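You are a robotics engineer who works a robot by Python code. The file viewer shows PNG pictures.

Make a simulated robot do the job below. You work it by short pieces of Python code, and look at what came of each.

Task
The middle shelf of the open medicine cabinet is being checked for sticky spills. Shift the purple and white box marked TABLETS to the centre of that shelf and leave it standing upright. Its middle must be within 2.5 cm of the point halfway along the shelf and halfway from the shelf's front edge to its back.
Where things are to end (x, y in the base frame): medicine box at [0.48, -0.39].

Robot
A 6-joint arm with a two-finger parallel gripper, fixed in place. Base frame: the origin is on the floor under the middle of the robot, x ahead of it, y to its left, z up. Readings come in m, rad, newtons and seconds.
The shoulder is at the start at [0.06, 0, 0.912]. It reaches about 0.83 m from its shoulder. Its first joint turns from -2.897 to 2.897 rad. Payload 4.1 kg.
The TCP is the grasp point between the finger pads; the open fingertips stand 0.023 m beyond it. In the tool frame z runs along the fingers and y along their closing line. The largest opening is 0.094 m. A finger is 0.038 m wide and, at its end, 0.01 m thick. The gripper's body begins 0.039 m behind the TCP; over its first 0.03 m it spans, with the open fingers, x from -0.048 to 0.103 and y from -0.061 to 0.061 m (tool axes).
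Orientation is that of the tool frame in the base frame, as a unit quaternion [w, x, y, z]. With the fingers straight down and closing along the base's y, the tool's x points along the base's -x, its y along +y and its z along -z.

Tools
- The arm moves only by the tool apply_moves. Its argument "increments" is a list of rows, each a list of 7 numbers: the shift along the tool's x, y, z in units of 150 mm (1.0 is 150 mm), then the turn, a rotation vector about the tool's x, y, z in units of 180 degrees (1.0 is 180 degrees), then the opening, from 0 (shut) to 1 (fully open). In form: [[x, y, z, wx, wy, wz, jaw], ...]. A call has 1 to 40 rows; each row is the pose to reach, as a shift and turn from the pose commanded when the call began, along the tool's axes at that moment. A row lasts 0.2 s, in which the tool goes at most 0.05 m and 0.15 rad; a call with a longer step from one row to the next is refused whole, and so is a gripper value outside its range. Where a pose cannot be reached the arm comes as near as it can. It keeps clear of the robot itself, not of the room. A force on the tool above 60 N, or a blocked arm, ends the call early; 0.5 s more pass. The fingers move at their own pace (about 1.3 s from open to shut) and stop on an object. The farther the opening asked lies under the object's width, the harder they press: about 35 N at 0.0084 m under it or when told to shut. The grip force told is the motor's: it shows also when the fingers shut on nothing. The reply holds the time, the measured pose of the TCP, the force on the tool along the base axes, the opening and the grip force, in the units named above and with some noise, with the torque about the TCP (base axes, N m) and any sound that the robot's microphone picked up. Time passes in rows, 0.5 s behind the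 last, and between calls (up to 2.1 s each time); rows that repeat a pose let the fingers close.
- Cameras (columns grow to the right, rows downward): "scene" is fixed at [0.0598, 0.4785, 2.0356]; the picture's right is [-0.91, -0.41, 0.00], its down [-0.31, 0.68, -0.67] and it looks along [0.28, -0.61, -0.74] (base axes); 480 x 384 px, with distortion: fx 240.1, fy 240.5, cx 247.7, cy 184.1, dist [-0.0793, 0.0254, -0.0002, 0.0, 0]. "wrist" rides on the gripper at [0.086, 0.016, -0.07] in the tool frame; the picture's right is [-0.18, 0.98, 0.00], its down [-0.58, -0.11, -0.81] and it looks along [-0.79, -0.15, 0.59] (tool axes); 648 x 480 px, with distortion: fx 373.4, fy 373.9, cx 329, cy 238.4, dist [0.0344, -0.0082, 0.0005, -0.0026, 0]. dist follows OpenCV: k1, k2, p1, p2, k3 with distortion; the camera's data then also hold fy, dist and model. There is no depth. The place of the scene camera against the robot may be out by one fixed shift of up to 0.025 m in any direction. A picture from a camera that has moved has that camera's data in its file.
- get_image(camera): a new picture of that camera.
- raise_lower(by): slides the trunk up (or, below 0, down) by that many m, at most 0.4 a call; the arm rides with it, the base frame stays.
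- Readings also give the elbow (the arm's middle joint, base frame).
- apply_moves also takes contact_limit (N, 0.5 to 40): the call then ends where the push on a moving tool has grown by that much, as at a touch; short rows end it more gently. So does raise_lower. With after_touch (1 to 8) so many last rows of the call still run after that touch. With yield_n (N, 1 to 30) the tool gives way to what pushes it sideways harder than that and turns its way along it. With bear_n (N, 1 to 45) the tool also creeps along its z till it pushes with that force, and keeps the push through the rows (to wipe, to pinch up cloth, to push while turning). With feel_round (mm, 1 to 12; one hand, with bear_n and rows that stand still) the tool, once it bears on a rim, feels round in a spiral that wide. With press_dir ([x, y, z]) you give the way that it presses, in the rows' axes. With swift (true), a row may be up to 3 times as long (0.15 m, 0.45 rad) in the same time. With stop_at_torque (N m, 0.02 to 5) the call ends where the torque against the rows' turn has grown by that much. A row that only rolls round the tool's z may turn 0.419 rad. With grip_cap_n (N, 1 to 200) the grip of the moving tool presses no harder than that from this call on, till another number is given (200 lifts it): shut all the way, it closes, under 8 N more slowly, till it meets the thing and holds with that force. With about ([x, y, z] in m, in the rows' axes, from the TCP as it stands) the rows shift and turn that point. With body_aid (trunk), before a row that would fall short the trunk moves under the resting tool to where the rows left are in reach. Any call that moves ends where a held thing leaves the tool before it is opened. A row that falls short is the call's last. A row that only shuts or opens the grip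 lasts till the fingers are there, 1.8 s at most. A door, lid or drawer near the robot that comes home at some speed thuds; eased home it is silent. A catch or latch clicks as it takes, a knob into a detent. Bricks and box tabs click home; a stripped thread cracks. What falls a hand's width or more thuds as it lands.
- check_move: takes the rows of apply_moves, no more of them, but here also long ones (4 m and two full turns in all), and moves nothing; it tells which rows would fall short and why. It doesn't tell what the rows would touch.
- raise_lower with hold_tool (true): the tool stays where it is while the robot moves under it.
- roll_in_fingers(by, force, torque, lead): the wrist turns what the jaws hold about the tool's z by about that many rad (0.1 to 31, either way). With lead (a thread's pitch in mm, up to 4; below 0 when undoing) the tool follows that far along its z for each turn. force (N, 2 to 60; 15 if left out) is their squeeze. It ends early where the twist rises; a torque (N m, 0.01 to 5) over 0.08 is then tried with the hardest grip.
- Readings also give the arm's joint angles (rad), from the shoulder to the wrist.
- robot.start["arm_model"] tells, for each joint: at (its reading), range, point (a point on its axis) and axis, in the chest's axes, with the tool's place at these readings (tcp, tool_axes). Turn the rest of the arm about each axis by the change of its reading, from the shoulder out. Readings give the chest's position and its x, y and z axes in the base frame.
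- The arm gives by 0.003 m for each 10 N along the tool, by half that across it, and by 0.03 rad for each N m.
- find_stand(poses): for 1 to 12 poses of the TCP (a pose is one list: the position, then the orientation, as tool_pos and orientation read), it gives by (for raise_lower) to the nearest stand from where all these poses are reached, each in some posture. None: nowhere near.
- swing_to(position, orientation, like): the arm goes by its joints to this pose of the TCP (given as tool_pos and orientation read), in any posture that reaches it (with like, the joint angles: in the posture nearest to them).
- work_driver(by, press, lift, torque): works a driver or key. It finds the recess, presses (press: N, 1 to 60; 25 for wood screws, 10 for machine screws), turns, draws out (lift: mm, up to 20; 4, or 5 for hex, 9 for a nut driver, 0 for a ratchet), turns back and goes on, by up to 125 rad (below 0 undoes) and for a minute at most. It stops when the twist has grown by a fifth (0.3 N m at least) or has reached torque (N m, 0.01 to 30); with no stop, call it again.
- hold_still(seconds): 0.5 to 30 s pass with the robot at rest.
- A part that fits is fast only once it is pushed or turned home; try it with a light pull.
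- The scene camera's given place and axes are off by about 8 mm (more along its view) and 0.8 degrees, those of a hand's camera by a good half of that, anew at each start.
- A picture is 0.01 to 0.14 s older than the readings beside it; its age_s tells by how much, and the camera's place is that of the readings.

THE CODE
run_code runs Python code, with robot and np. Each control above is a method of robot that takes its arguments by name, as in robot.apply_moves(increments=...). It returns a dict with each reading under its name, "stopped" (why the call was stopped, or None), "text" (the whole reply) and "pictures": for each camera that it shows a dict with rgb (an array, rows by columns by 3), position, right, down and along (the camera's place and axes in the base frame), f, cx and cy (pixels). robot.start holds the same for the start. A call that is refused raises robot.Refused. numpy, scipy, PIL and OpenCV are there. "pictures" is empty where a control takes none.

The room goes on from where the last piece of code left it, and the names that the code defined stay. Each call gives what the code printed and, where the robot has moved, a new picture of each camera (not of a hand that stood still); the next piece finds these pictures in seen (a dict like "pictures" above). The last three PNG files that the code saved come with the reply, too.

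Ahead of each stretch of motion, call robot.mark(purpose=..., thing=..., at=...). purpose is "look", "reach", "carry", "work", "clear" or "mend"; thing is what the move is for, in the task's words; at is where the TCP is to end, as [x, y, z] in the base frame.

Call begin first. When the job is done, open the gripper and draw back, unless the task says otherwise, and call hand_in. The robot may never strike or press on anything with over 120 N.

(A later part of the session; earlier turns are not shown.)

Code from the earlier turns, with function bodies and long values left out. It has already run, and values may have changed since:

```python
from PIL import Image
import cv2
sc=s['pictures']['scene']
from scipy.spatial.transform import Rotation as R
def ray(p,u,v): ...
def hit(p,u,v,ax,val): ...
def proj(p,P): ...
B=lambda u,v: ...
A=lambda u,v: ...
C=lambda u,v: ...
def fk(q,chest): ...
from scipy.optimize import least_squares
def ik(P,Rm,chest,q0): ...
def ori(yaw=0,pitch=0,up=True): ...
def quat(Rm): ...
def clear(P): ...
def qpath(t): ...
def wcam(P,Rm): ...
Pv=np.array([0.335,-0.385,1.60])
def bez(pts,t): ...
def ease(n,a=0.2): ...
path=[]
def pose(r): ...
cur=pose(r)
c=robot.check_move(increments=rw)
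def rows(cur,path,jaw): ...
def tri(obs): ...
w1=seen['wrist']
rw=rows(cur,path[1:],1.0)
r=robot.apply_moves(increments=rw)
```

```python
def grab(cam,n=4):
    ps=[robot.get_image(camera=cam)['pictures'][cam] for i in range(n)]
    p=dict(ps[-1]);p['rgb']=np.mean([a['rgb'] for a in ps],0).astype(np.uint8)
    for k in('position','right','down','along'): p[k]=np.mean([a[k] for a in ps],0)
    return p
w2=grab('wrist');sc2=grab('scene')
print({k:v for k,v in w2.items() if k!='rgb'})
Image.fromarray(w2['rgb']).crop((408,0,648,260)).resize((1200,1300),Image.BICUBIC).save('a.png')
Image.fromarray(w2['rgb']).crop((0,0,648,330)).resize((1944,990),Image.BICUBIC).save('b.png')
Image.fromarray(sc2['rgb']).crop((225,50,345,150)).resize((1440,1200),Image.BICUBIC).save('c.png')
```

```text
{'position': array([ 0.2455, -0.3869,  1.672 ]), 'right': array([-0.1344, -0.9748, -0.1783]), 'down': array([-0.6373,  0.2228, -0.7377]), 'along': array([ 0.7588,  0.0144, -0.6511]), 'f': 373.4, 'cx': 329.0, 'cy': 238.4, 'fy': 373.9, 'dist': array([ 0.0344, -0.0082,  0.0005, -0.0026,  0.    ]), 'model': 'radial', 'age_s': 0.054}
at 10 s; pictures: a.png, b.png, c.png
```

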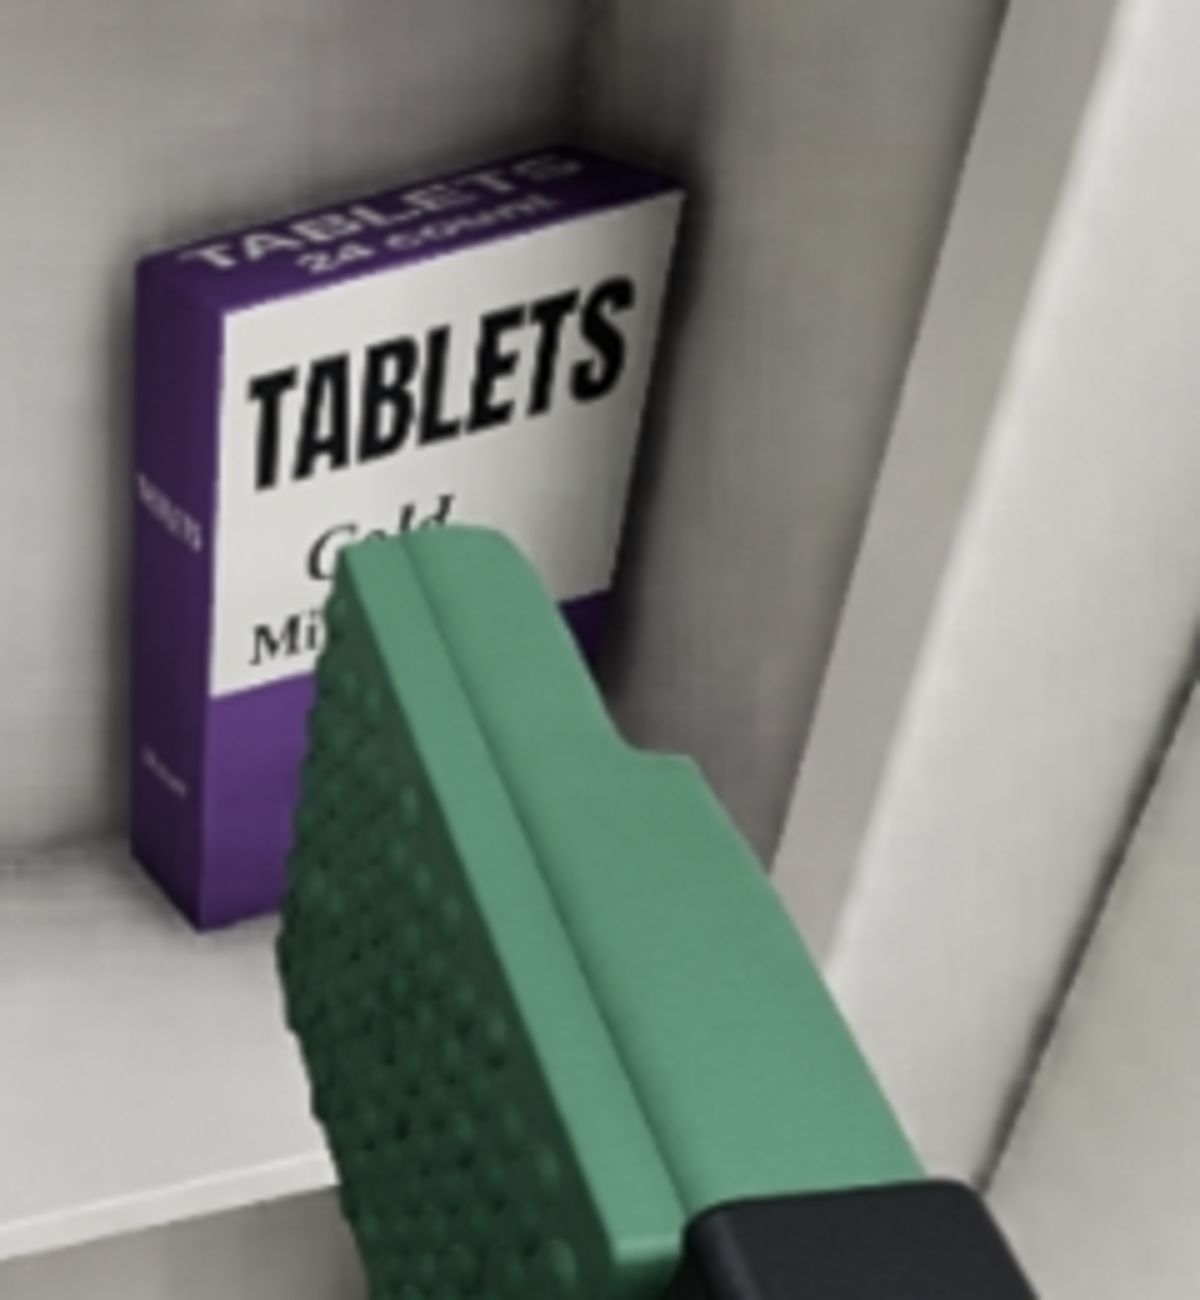

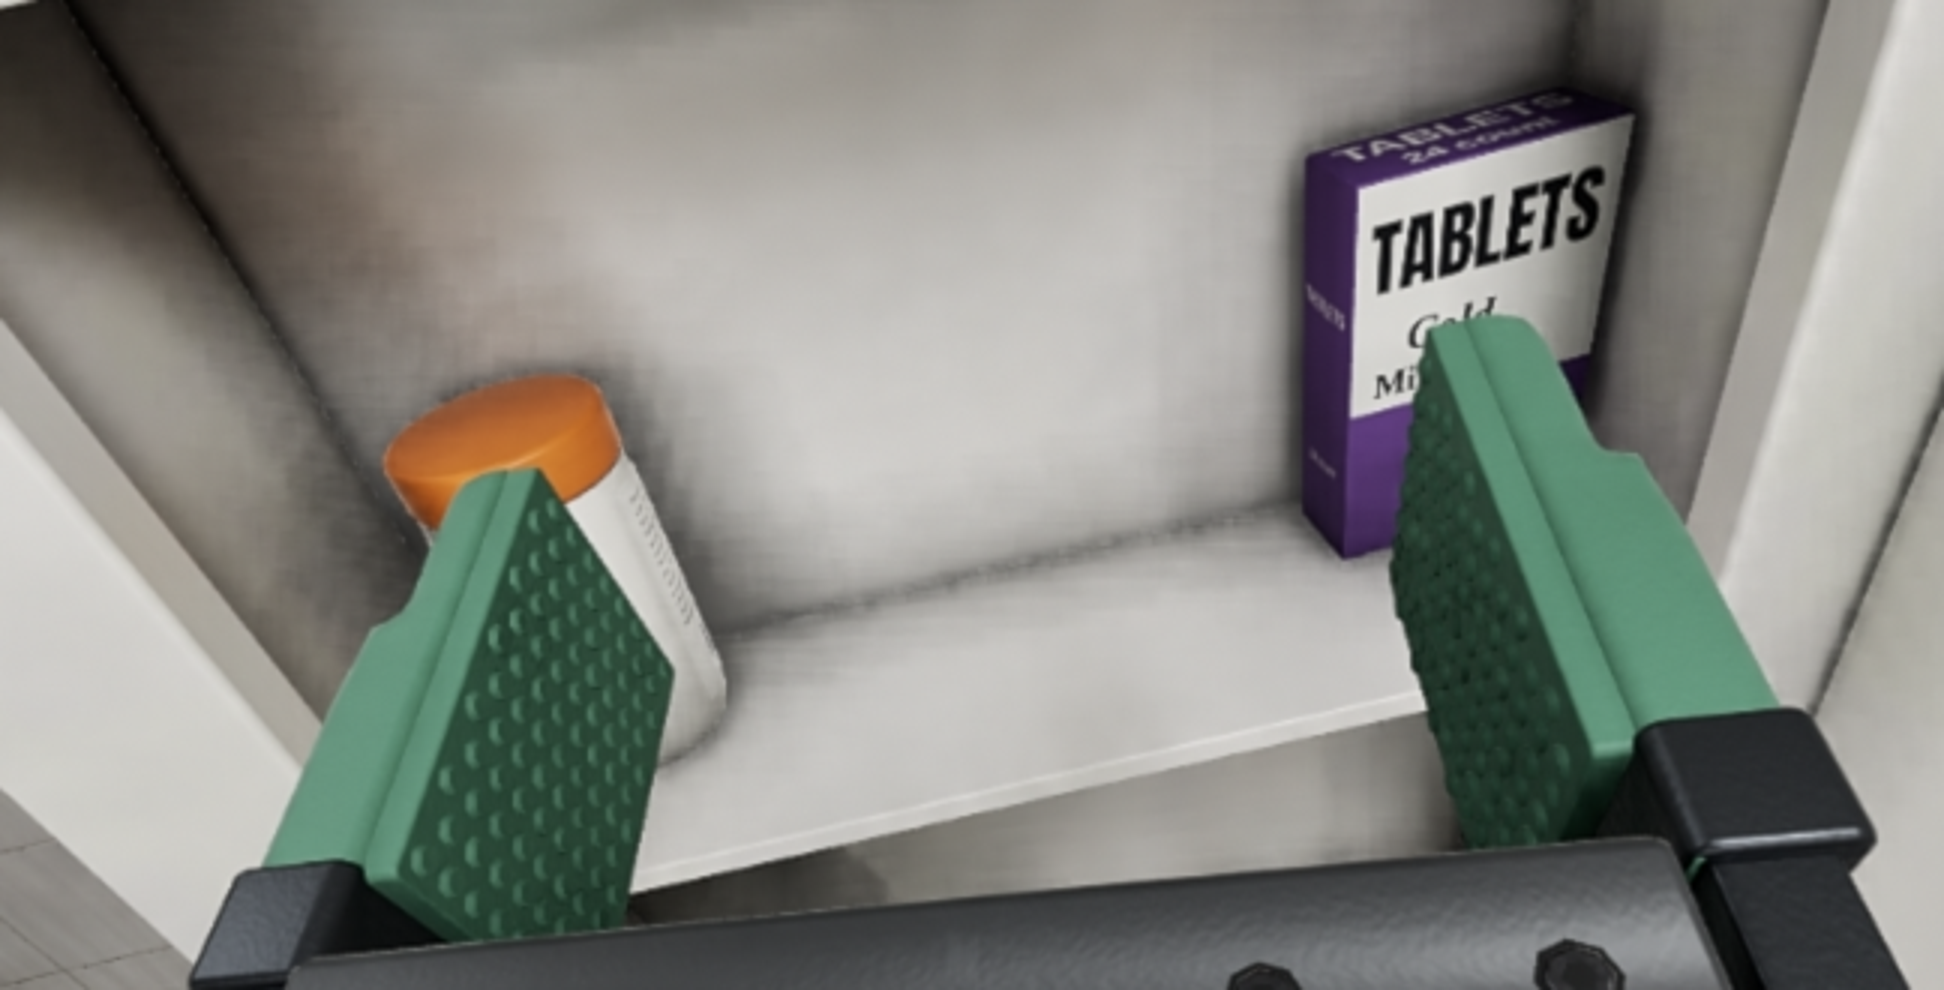

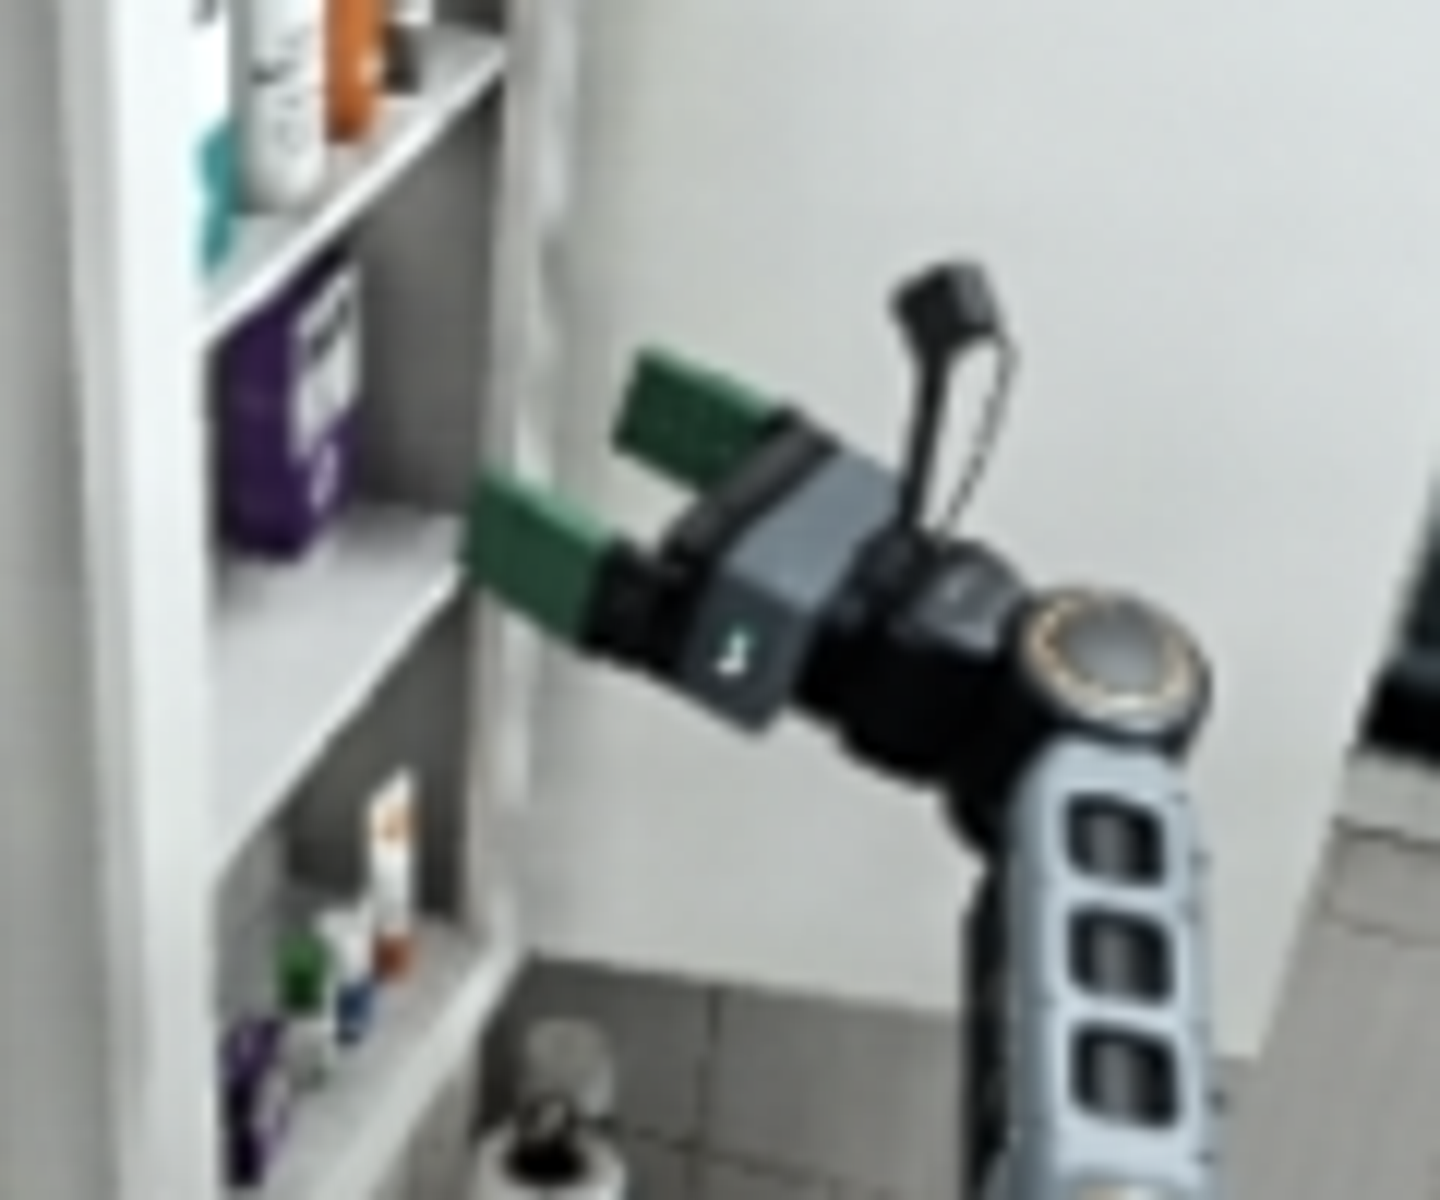

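```python
Wa=lambda u,v:(408+(u+.5)/5-.5,(v+.5)/5-.5)
Wb=lambda u,v:((u+.5)/3-.5,(v+.5)/3-.5)
Sc=lambda u,v:(225+(u+.5)/12-.5,50+(v+.5)/12-.5)
P2,R2=pose(r)
for y in(-0.047,0.047):
    for x in(0.019,-0.019):
        X=P2+R2@[x,y,0.023]
        print(x,y,(proj(sc2,X)+.5-[225,50])*12,(proj(w2,X)+.5)*3)
print('cam',(proj(sc2,w2['position'])+.5-[225,50])*12)
for n,a,b in [('nf',(200,932),(358,755)),('nb',(131,853),(255,738)),('labTL',(225,315),(352,395)),('labTR',(684,191),(445,310)),('labBL',(212,697),(358,610)),('labBR',(610,588),(445,515))]:
    print(n,tri([(w2,*Wa(*a)),(sc,*C(*b))]))
for Z in(1.47,1.48,1.49):
    print('Z',Z)
    nf=hit(w2,*Wa(200,932),2,Z);print('nf',nf,'nb',hit(w2,*Wa(131,853),2,Z))
    tl=hit(w2,*Wa(225,313),0,nf[0]);print('tl',tl)
    for q in[(686,189),(563,143),(137,260)]: print(' top',hit(w2,*Wa(*q),2,tl[2]))
    e=[hit(w2,*Wb(*q),2,Z) for q in[(640,875),(1415,690),(760,622),(1260,510)]];print('edge/back',e)
    xb=e[3][0];xf=e[1][0]
    print('back corners',[hit(w2,*Wb(*q),0,xb) for q in[(1580,10),(1572,60),(100,60),(340,455)]])
    print('frame inner R',[hit(w2,*Wa(*q),0,xf) for q in[(1008,0),(772,870)]])
    yr=hit(w2,*Wa(772,870),0,xf)[1]
    print('frame outer R',[hit(w2,*Wa(*q),1,yr) for q in[(1118,0),(830,970)]])
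    print('frame inner L',[hit(w2,*Wb(*q),0,xf) for q in[(0,318),(320,722)]])
    print('upper shelf',hit(w2,*Wb(20,5),0,xf))
```

```text
0.019 -0.047 [[489.6642 417.5549]] [[509.127  447.1568]]
-0.019 -0.047 [[462.884  521.4898]] [[659.9819 668.3619]]
0.019 0.047 [[638.5421 312.747 ]] [[1431.1292  304.1385]]
-0.019 0.047 [[608.9436 413.6966]] [[1389.6781  579.4671]]
cam [[911.9346 279.2876]]
nf (array([ 0.4931, -0.487 ,  1.4806]), [0.0046, 0.0046])
nb (array([ 0.5219, -0.4854,  1.4798]), [0.0044, 0.0044])
labTL (array([ 0.4931, -0.486 ,  1.5778]), [0.0048, 0.0048])
labTR (array([ 0.4928, -0.5448,  1.5782]), [0.0062, 0.0062])
labBL (array([ 0.4928, -0.4867,  1.5223]), [0.0056, 0.0056])
labBR (array([ 0.4942, -0.547 ,  1.5229]), [0.0067, 0.0067])
Z 1.47
nf [ 0.5146 -0.4958  1.47  ] nb [ 0.5439 -0.4936  1.47  ]
tl [ 0.5146 -0.496   1.575 ]
 top [ 0.5189 -0.564   1.575 ]
 top [ 0.5505 -0.563   1.575 ]
 top [ 0.5449 -0.4941  1.575 ]
edge/back [array([ 0.4506, -0.2869,  1.47  ]), array([ 0.4535, -0.491 ,  1.47  ]), array([ 0.5521, -0.3162,  1.47  ]), array([ 0.5502, -0.482 ,  1.47  ])]
back corners [array([ 0.5502, -0.5647,  1.5914]), array([ 0.5502, -0.5646,  1.5805]), array([ 0.5502, -0.2285,  1.6486]), array([ 0.5502, -0.2261,  1.554 ])]
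frame inner R [array([ 0.4535, -0.5527,  1.609 ]), array([ 0.4535, -0.5532,  1.5038])]
frame outer R [array([ 0.4397, -0.5532,  1.6108]), array([ 0.438 , -0.5532,  1.497 ])]
frame inner L [array([ 0.4535, -0.2402,  1.6258]), array([ 0.4535, -0.2404,  1.5349])]
upper shelf [ 0.4535 -0.273   1.6641]
Z 1.48
nf [ 0.5013 -0.4905  1.48  ] nb [ 0.5291 -0.4883  1.48  ]
tl [ 0.5013 -0.4906  1.5798]
 top [ 0.5054 -0.5552  1.5798]
 top [ 0.5354 -0.5543  1.5798]
 top [ 0.53   -0.4888  1.5798]
edge/back [array([ 0.4404, -0.2918,  1.48  ]), array([ 0.4432, -0.4859,  1.48  ]), array([ 0.5369, -0.3197,  1.48  ]), array([ 0.5351, -0.4773,  1.48  ])]
back corners [array([ 0.5351, -0.5559,  1.5954]), array([ 0.5351, -0.5558,  1.5851]), array([ 0.5351, -0.2363,  1.6498]), array([ 0.5351, -0.234 ,  1.5598])]
frame inner R [array([ 0.4432, -0.5445,  1.6121]), array([ 0.4432, -0.5449,  1.5122])]
frame outer R [array([ 0.4301, -0.5449,  1.6138]), array([ 0.4284, -0.5449,  1.5057])]
frame inner L [array([ 0.4432, -0.2474,  1.6281]), array([ 0.4432, -0.2476,  1.5417])]
upper shelf [ 0.4432 -0.2787  1.6645]
Z 1.49
nf [ 0.488  -0.4851  1.49  ] nb [ 0.5143 -0.4831  1.49  ]
tl [ 0.488  -0.4852  1.5846]
 top [ 0.4918 -0.5464  1.5846]
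 top [ 0.5203 -0.5456  1.5846]
 top [ 0.5152 -0.4835  1.5846]
edge/back [array([ 0.4303, -0.2968,  1.49  ]), array([ 0.4329, -0.4807,  1.49  ]), array([ 0.5217, -0.3232,  1.49  ]), array([ 0.52  , -0.4725,  1.49  ])]
back corners [array([ 0.52  , -0.5471,  1.5994]), array([ 0.52  , -0.547 ,  1.5896]), array([ 0.52  , -0.2442,  1.651 ]), array([ 0.52  , -0.242 ,  1.5657])]
frame inner R [array([ 0.4329, -0.5363,  1.6152]), array([ 0.4329, -0.5367,  1.5205])]
frame outer R [array([ 0.4204, -0.5367,  1.6168]), array([ 0.4189, -0.5367,  1.5144])]
frame inner L [array([ 0.4329, -0.2547,  1.6303]), array([ 0.4329, -0.2549,  1.5485])]
upper shelf [ 0.4329 -0.2843  1.6648]
at 10 s; pictures: none, as the robot has not moved
```

```python
chest=np.array(r['chest position'])
from scipy.spatial.transform import Slerp
def slerp(Ra,Rb,t): return Slerp([0,1],R.from_matrix([Ra,Rb]))(np.clip(t,0,1)).as_matrix()
# pill bottle
print('bottle base',[hit(w2,*Wb(*q),2,1.486) for q in[(727,700),(705,742),(660,765)]])
print('bottle top',[hit(w2,*Wb(*q),0,0.485) for q in[(385,460),(598,388)]])
# gripper body in tool frame
wt=dict(w2);wt['position']=R2.T@(w2['position']-P2)
for k in('right','down','along'):wt[k]=R2.T@w2[k]
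print(wt['position'],[hit(wt,*q,2,-0.039) for q in[(100,320),(555,280),(80,291),(602,237)]])
cur=(P2,R2)
P3=np.array([0.42,-0.445,1.552]);R3=ori(-45,0)
path=[(bez([P2,[0.365,-0.405,1.56],P3],t),slerp(R2,R3,t)) for t in ease(14,.25)]
q=np.array(r['joint angles'])
for P,Rm in path+[(np.array([0.476,-0.484,1.545]),R3),(np.array([0.442,-0.486,1.545]),R3),(np.array([0.47,-0.498,1.545]),ori(-50,0)),(np.array([0.457,-0.39,1.545]),ori(-10,0))]:
    q,e=ik(P,Rm,chest,q);print(P,q,round(e,4))
rw=rows(cur,path,np.linspace(1,0.75,14));print(robot.check_move(increments=rw)['text'])
```

```text
bottle base [array([ 0.4936, -0.3132,  1.486 ]), array([ 0.4777, -0.3079,  1.486 ]), array([ 0.4726, -0.2961,  1.486 ])]
bottle top [array([ 0.485 , -0.2685,  1.5761]), array([ 0.485 , -0.3178,  1.5812])]
[ 0.0881  0.0176 -0.0709] [array([ 0.0265, -0.0407, -0.039 ]), array([ 0.0267,  0.0449, -0.039 ]), array([ 0.038 , -0.0361, -0.039 ]), array([ 0.0386,  0.0478, -0.039 ])]
[ 0.3358 -0.3856  1.5996] [1.2825 0.021  0.     1.375  1.7143 1.0758 1.6586] 0.0
[ 0.3383 -0.3873  1.5964] [1.2724 0.0138 0.     1.3886 1.705  1.0431 1.653 ] 0.0
[ 0.3427 -0.3902  1.5913] [1.2545 0.0035 0.     1.4084 1.6893 0.987  1.6457] 0.0
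[ 0.3491 -0.3946  1.5846] [ 1.2269 -0.0072  0.      1.43    1.6661  0.9052  1.6396] 0.0
[ 0.3561 -0.3994  1.5786] [ 1.1968 -0.0134  0.      1.4447  1.6405  0.8203  1.6392] 0.0
[ 0.3634 -0.4045  1.5731] [ 1.1645 -0.0148  0.      1.4521  1.6107  0.7328  1.6459] 0.0
[ 0.3712 -0.41    1.5682] [ 1.1302 -0.0111  0.      1.4522  1.5737  0.6434  1.6623] 0.0
[ 0.3795 -0.4159  1.5639] [ 1.0946 -0.0022  0.      1.4446  1.5249  0.553   1.6925] 0.0
[ 0.3882 -0.4221  1.5601] [1.0581 0.0123 0.     1.4289 1.4562 0.4631 1.7444] 0.0
[ 0.3974 -0.4286  1.557 ] [1.0211 0.0328 0.     1.4045 1.3522 0.3757 1.8331] 0.0
[ 0.407  -0.4356  1.5544] [0.9844 0.0595 0.     1.3708 1.1831 0.2951 1.988 ] 0.0
[ 0.4141 -0.4407  1.553 ] [0.9585 0.0826 0.     1.3405 0.9938 0.2465 2.1675] 0.0
[ 0.4185 -0.4439  1.5522] [0.9432 0.0981 0.     1.3196 0.8418 0.2235 2.3136] 0.0
[ 0.42  -0.445  1.552] [0.9382 0.1036 0.     1.3122 0.7842 0.2173 2.3692] 0.0
[ 0.476 -0.484  1.545] [0.8902 0.3416 0.     1.0194 0.4679 0.2342 2.6847] 0.0
[ 0.442 -0.486  1.545] [0.9529 0.2649 0.     1.1265 0.7586 0.2449 2.3981] 0.0
[ 0.47  -0.498  1.545] [0.8918 0.3671 0.     0.9842 0.1411 0.2196 3.002 ] 0.0025
[ 0.457 -0.39   1.545] [1.0167 0.1892 0.     1.2268 1.434  0.8529 1.777 ] 0.0
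every row is in reach
at 10 s; pictures: scene, wrist
```

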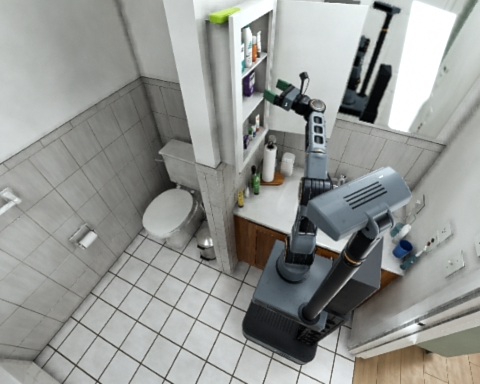

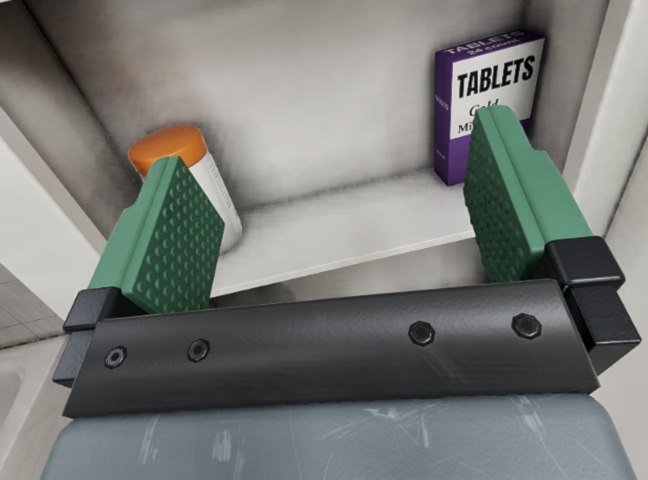

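```python
P3=np.array([0.42,-0.45,1.552]);R3=ori(-40,0)
path=[(bez([P2,[0.365,-0.41,1.56],P3],t),slerp(R2,R3,t)) for t in ease(12,.25)]
robot.mark(purpose='reach',thing='purple and white box marked TABLETS',at=[float(v) for v in P3])
r=robot.apply_moves(increments=rows(cur,path,np.linspace(1,0.7,12)));print(r['text'])
cur=(P3,R3)
w3=grab('wrist');sc3=grab('scene');r3=r
Image.fromarray(w3['rgb']).crop((0,0,648,330)).resize((1944,990),Image.BICUBIC).save('b.png')
Image.fromarray(sc3['rgb']).crop((225,50,345,150)).resize((1440,1200),Image.BICUBIC).save('c.png')
```

```text
t: 12.5
tool_pos: [0.4182, -0.4504, 1.5528]
orientation: [0.242, 0.663, -0.242, 0.666]
wrist_force: [0.4, -0.2, -0.4]
torque: [-0.01, -0.01, 0.01]
gripper_width: 0.0657
grip_force: 0.2
joint angles: [0.984, 0.133, 0.0, 1.274, 1.073, 0.326, 2.093]
elbow: [0.1049, -0.0637, 1.4609]
joints allow a turn about the tool's z of: [0.873, -5.061]
trunk travel left (down, up): [-0.587, 0.003]
chest position: [0.0011, -0.0009, 1.1574]
chest axes: [[1.0, 0.0, 0.0], [0.0, 1.0, 0.0001], [0.0, -0.0001, 1.0]]
at 12 s; pictures: scene, wrist, b.png, c.png
```

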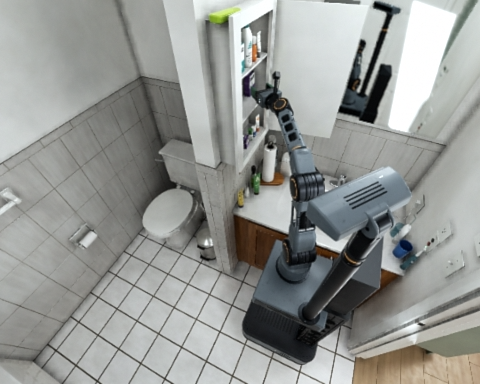

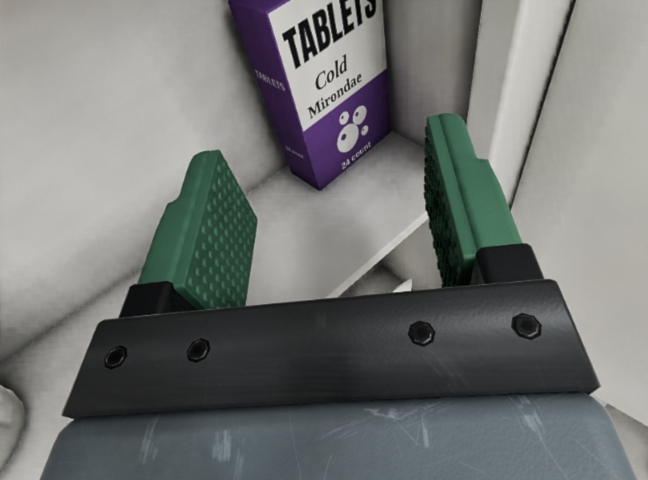

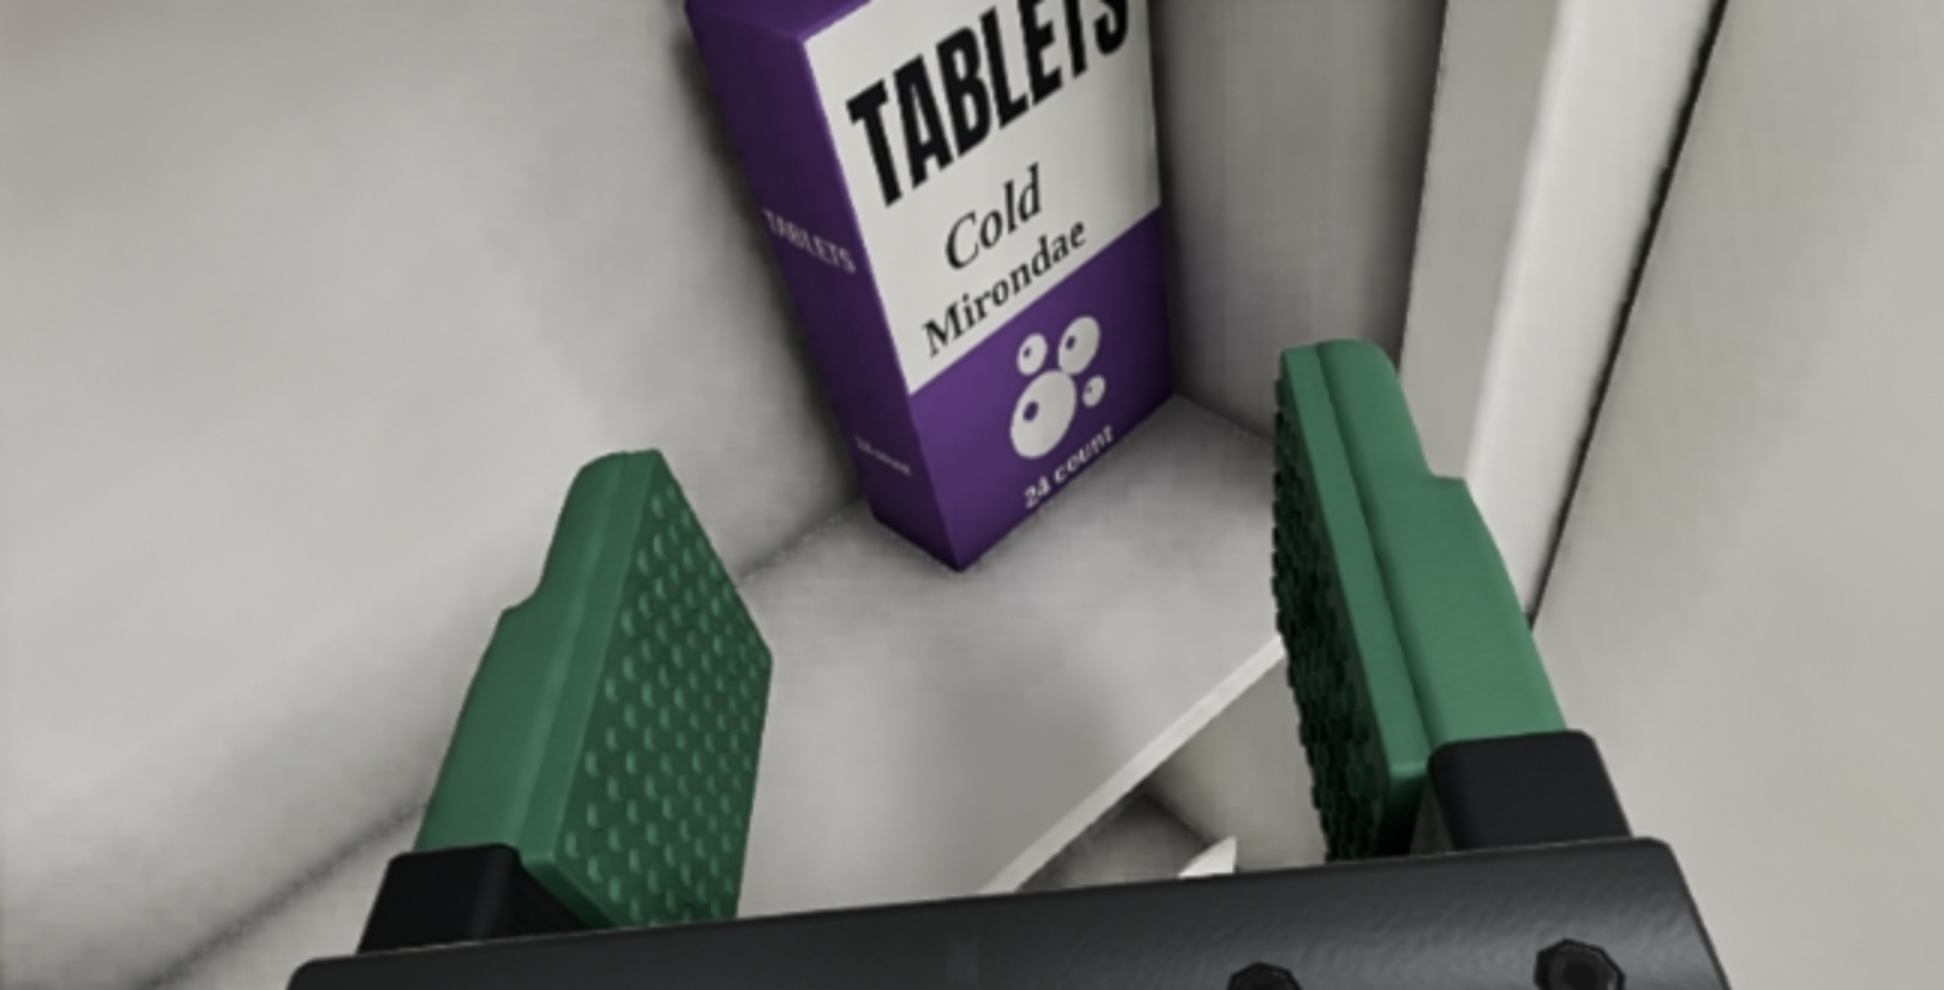

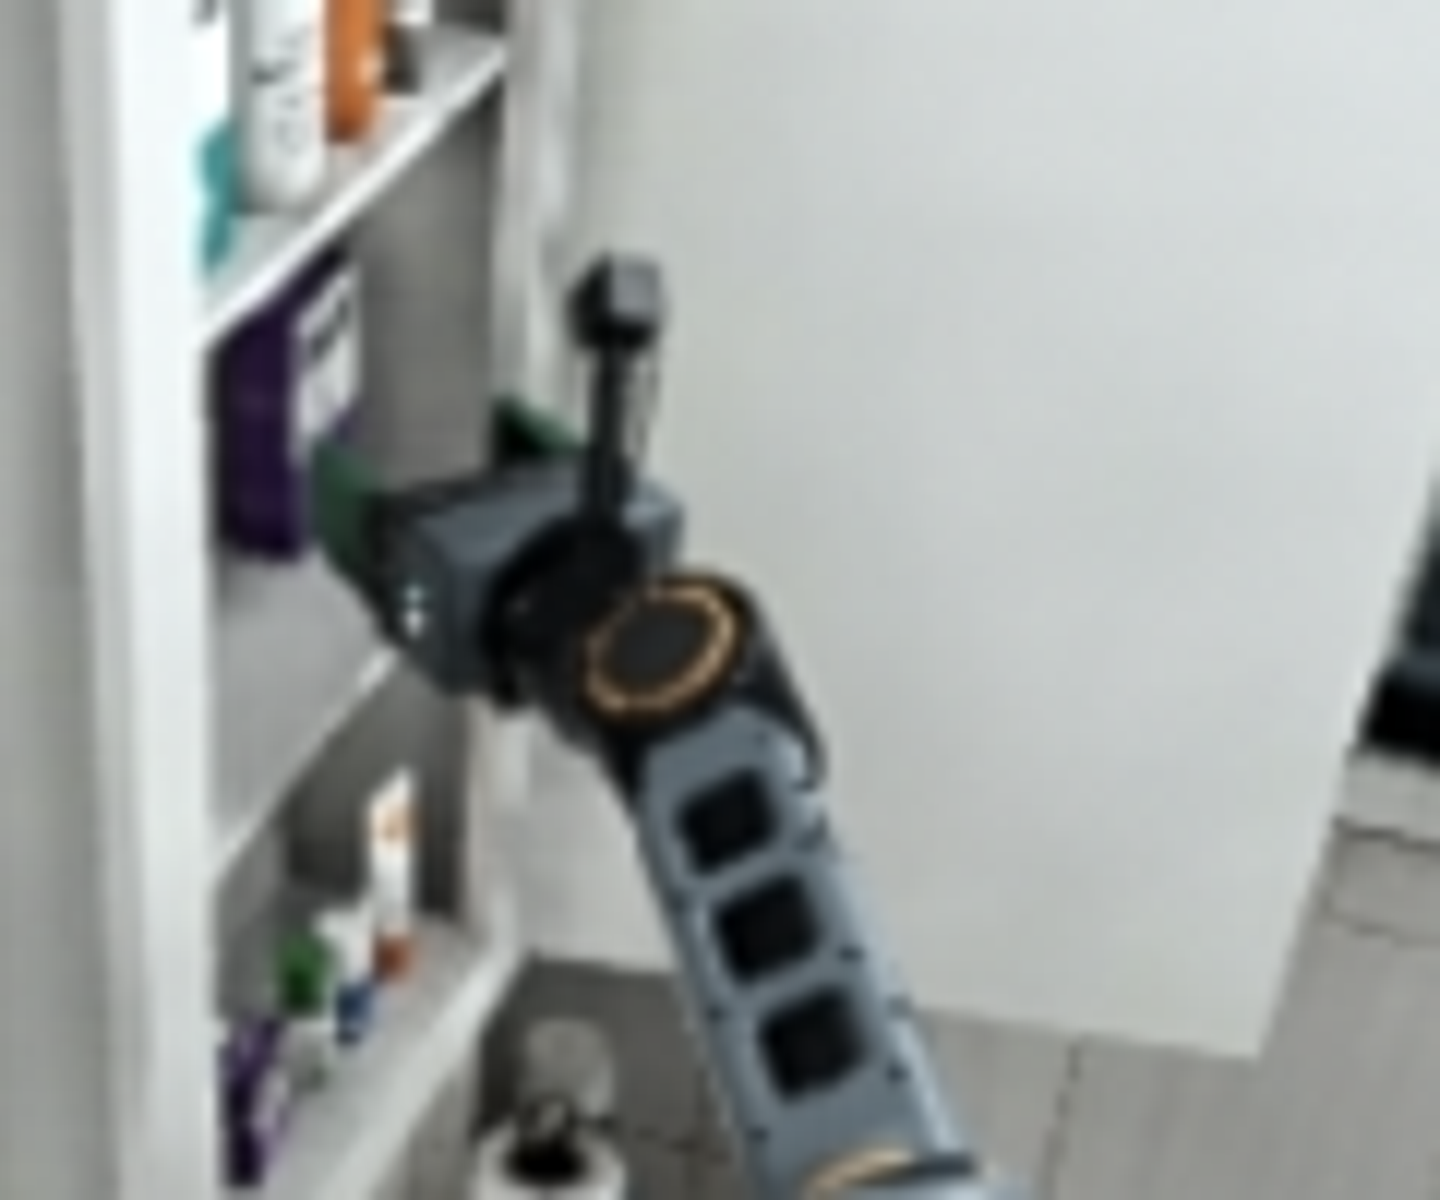

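```python
names=dict(bx=0.49,by=-0.486,Z=1.485,th=0.05,w=0.062,d=0.028,h=0.097,hl=0.042,xf=0.436,xb=0.523,yr=-0.549,yfr=-0.538,xo=0.42,yl=-0.24,yfl=-0.252,xi=0.436,fx=0.016,fz=0.023,fy=0.0,fx0=0.0)
keys=list(names)
camT=dict(position=np.array([0.086,0.016,-0.07]),right=wt['right'],down=wt['down'],along=wt['along'])
def adj(p,d):
    M=np.stack([p['right'],p['down'],p['along']],1); q=dict(p)
    q['position']=p['position']+M@d[:3]; M2=M@R.from_rotvec(d[3:]).as_matrix()
    q['right'],q['down'],q['along']=M2.T; return q
def bpt(m,a,b,z):
    u=np.array([np.sin(m['th']),-np.cos(m['th']),0]);n=np.array([np.cos(m['th']),np.sin(m['th']),0])
    return np.array([m['bx'],m['by'],m['Z']+z])+a*m['w']*u+b*m['d']*n
def lres(p,uv,P,D):
    o,d=ray(p,*uv); n=np.cross(np.array(P)-o,D); n/=np.linalg.norm(n); return 373*(d@n)
def res(x):
    m=dict(zip(keys,x)); dc=x[len(keys):len(keys)+6]; d2=x[-12:-6]; d3=x[-6:]
    a=adj(w2,dc+d2); b=adj(w3,dc+d3); t=adj({**w2,**camT},dc); o=[]
    for p,uv,k in [(a,Wa(200,932),(0,0,0)),(a,Wa(131,853),(0,1,0)),(a,Wa(225,314),(0,0,m['h'])),(a,Wa(685,190),(1,0,m['h'])),(a,Wa(563,143),(1,1,m['h'])),(a,Wa(137,260),(0,1,m['h'])),(a,Wa(212,697),(0,0,m['hl'])),(a,Wa(610,588),(1,0,m['hl'])),
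                   (b,Wb(960,572),(0,0,0)),(b,Wb(873,515),(0,1,0)),(b,Wb(1174,393),(1,0,0)),(b,Wb(804,41),(0,0,m['h'])),(b,Wb(910,394),(0,0,m['hl'])),(b,Wb(1160,206),(1,0,m['hl'])),(b,Wb(684,5),(0,1,m['h']))]:
        o+=list((proj(p,bpt(m,*k))[0]-uv)/0.6)
    X,Y,Zz=np.eye(3)
    for p,uvs,P,D,sg in [(a,[Wb(640,875),Wb(1415,690)],[m['xf'],0,m['Z']],Y,.7),(b,[Wb(985,885),Wb(1278,636)],[m['xf'],0,m['Z']],Y,.7),
        (a,[Wb(760,622),Wb(1260,510)],[m['xb'],0,m['Z']],Y,1.2),(b,[Wb(155,985),Wb(400,815),Wb(810,535)],[m['xb'],0,m['Z']],Y,1.2),
        (a,[Wb(1580,10),Wb(1572,60)],[m['xb'],m['yr'],0],Zz,1.2),(b,[Wb(1250,435)],[0,m['yr'],m['Z']],X,1.5),
        (a,[Wb(100,60),Wb(340,455)],[m['xb'],m['yl'],0],Zz,2),
        (a,[Wa(1008,0),Wa(772,870)],[m['xi'],m['yfr'],0],Zz,.7),(b,[Wb(1448,0),Wb(1402,365)],[m['xi'],m['yfr'],0],Zz,.7),
        (a,[Wa(1118,0),Wa(830,970)],[m['xo'],m['yfr'],0],Zz,1),(b,[Wb(1560,0),Wb(1466,470)],[m['xo'],m['yfr'],0],Zz,1),
        (a,[Wb(0,318),Wb(320,722)],[m['xi'],m['yfl'],0],Zz,.7)]:
        o+=[lres(p,uv,P,D)/sg for uv in uvs]
    for uv,sx,y in [((540,468),1,-.04685),((675,672),-1,-.04685),((1432,328),1,.04685),((1393,570),-1,.04685),((659,449),1,-.03285),((772,657),-1,-.03285),((1283,350),1,.03285),((1275,590),-1,.03285)]:
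        o+=list((proj(t,[m['fx0']+sx*m['fx'],y+np.sign(y)*m['fy'],m['fz']])[0]-Wb(*uv))/1.5)
    o+=[(m['fz']-0.023)/0.001,m['fy']/0.001,m['fx0']/0.0005,(m['fx']-0.017)/0.003]
    o+=list(dc[:3]/0.003)+list(dc[3:]/0.007)
    for d in(d2,d3): o+=list(d[:3]/0.0008)+list(d[3:]/0.003)
    return np.array(o)
f=least_squares(res,np.r_[list(names.values()),np.zeros(18)],x_scale=0.001)
sd=np.sqrt(np.diag(np.linalg.inv(f.jac.T@f.jac)))
m=dict(zip(keys,f.x));dc=f.x[len(keys):len(keys)+6]
for k,v,e in zip(keys,f.x,sd):print(k,round(v,4),round(e,4))
print(f.x[len(keys):],2*f.cost,len(f.fun))
print([bpt(m,*k,0) for k in[(0,0),(0,1),(1,0),(1,1)]])
print('upper',hit(adj(w2,dc),*Wb(20,5),0,m['xf']))
P,Rm=pose(r3);print(Rm.T@(w3['position']-P))
```

```text
bx 0.4997 0.0028
by -0.4924 0.0014
Z 1.4807 0.0025
th 0.0646 0.0059
w 0.0655 0.0009
d 0.0286 0.0005
h 0.1007 0.0013
hl 0.0439 0.0007
xf 0.4412 0.0022
xb 0.5352 0.0032
yr -0.559 0.0023
yfr -0.5455 0.0019
xo 0.4257 0.002
yl -0.2358 0.0027
yfl -0.2496 0.002
xi 0.4396 0.0021
fx 0.0175 0.0003
fz 0.0229 0.0009
fy -0.0003 0.0005
fx0 -0.0001 0.0005
[-0.0005 -0.0007 -0.0039  0.0028  0.0017  0.0052  0.0002  0.0005  0.0002
 -0.0026  0.0018  0.0006 -0.0002 -0.0003 -0.0003  0.0025 -0.0012 -0.0017] 24.304431488208984 92
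[array([ 0.4997, -0.4924,  1.4807]), array([ 0.5283, -0.4906,  1.4807]), array([ 0.5039, -0.5578,  1.4807]), array([ 0.5325, -0.556 ,  1.4807])]
upper [ 0.4412 -0.2795  1.6683]
[ 0.0856  0.0153 -0.069 ]
at 12 s; pictures: none, as the robot has not moved
```

```python
op=0.035
tipL=lambda o:np.array([0,-o/2,0.023])
ZT=1.546
C0=np.array([0.513,-0.481,ZT]);P4=C0-R3@tipL(op);print(P4)
tt=ease(10,.3)
path=[(bez([P3,[0.455,-0.458,1.547],P4],t),R3) for t in tt]
jw=np.interp(np.arange(10),[0,5],[0.64,op/0.094])
rw=rows(cur,path,jw);print(robot.check_move(increments=rw)['text'])
robot.mark(purpose='reach',thing='purple and white box marked TABLETS',at=[float(v) for v in P4])
r=robot.apply_moves(increments=rw,contact_limit=5);print(r['text'])
cur=(P4,R3);r4=r
w4=grab('wrist');sc4=grab('scene')
def overlay(p,mm,fn='b.png'):
    im=cv2.resize(p['rgb'][:330],None,fx=3,fy=3,interpolation=cv2.INTER_CUBIC);a=adj(p,dc)
    for k in[(i,j,z) for i in(0,1) for j in(0,1) for z in(0,mm['hl'],mm['h'])]:
        u=(proj(a,bpt(mm,*k))[0]+.5)*3
        if np.abs(u).max()<3000: cv2.circle(im,(int(u[0]),int(u[1])),4,(255,0,0),-1)
    Image.fromarray(im).save(fn)
overlay(w4,m)
Image.fromarray(sc4['rgb']).crop((225,50,345,150)).resize((1440,1200),Image.BICUBIC).save('c.png')
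```

```text
[ 0.4841 -0.4796  1.546 ]
every row is in reach
t: 16.1
tool_pos: [0.4833, -0.4809, 1.5458]
orientation: [0.243, 0.664, -0.243, 0.665]
wrist_force: [-0.5, -0.2, -0.3]
torque: [0.0, 0.0, 0.0]
gripper_width: 0.0347
grip_force: 0.0
joint angles: [0.904, 0.368, 0.0, 0.977, 0.752, 0.304, 2.414]
elbow: [0.1482, -0.1129, 1.4381]
joints allow a turn about the tool's z of: [0.524, -5.411]
trunk travel left (down, up): [-0.587, 0.003]
chest position: [0.0012, -0.001, 1.1574]
chest axes: [[1.0, 0.0, -0.0001], [0.0, 1.0, 0.0002], [0.0001, -0.0002, 1.0]]
at 16 s; pictures: scene, wrist, b.png, c.png
```

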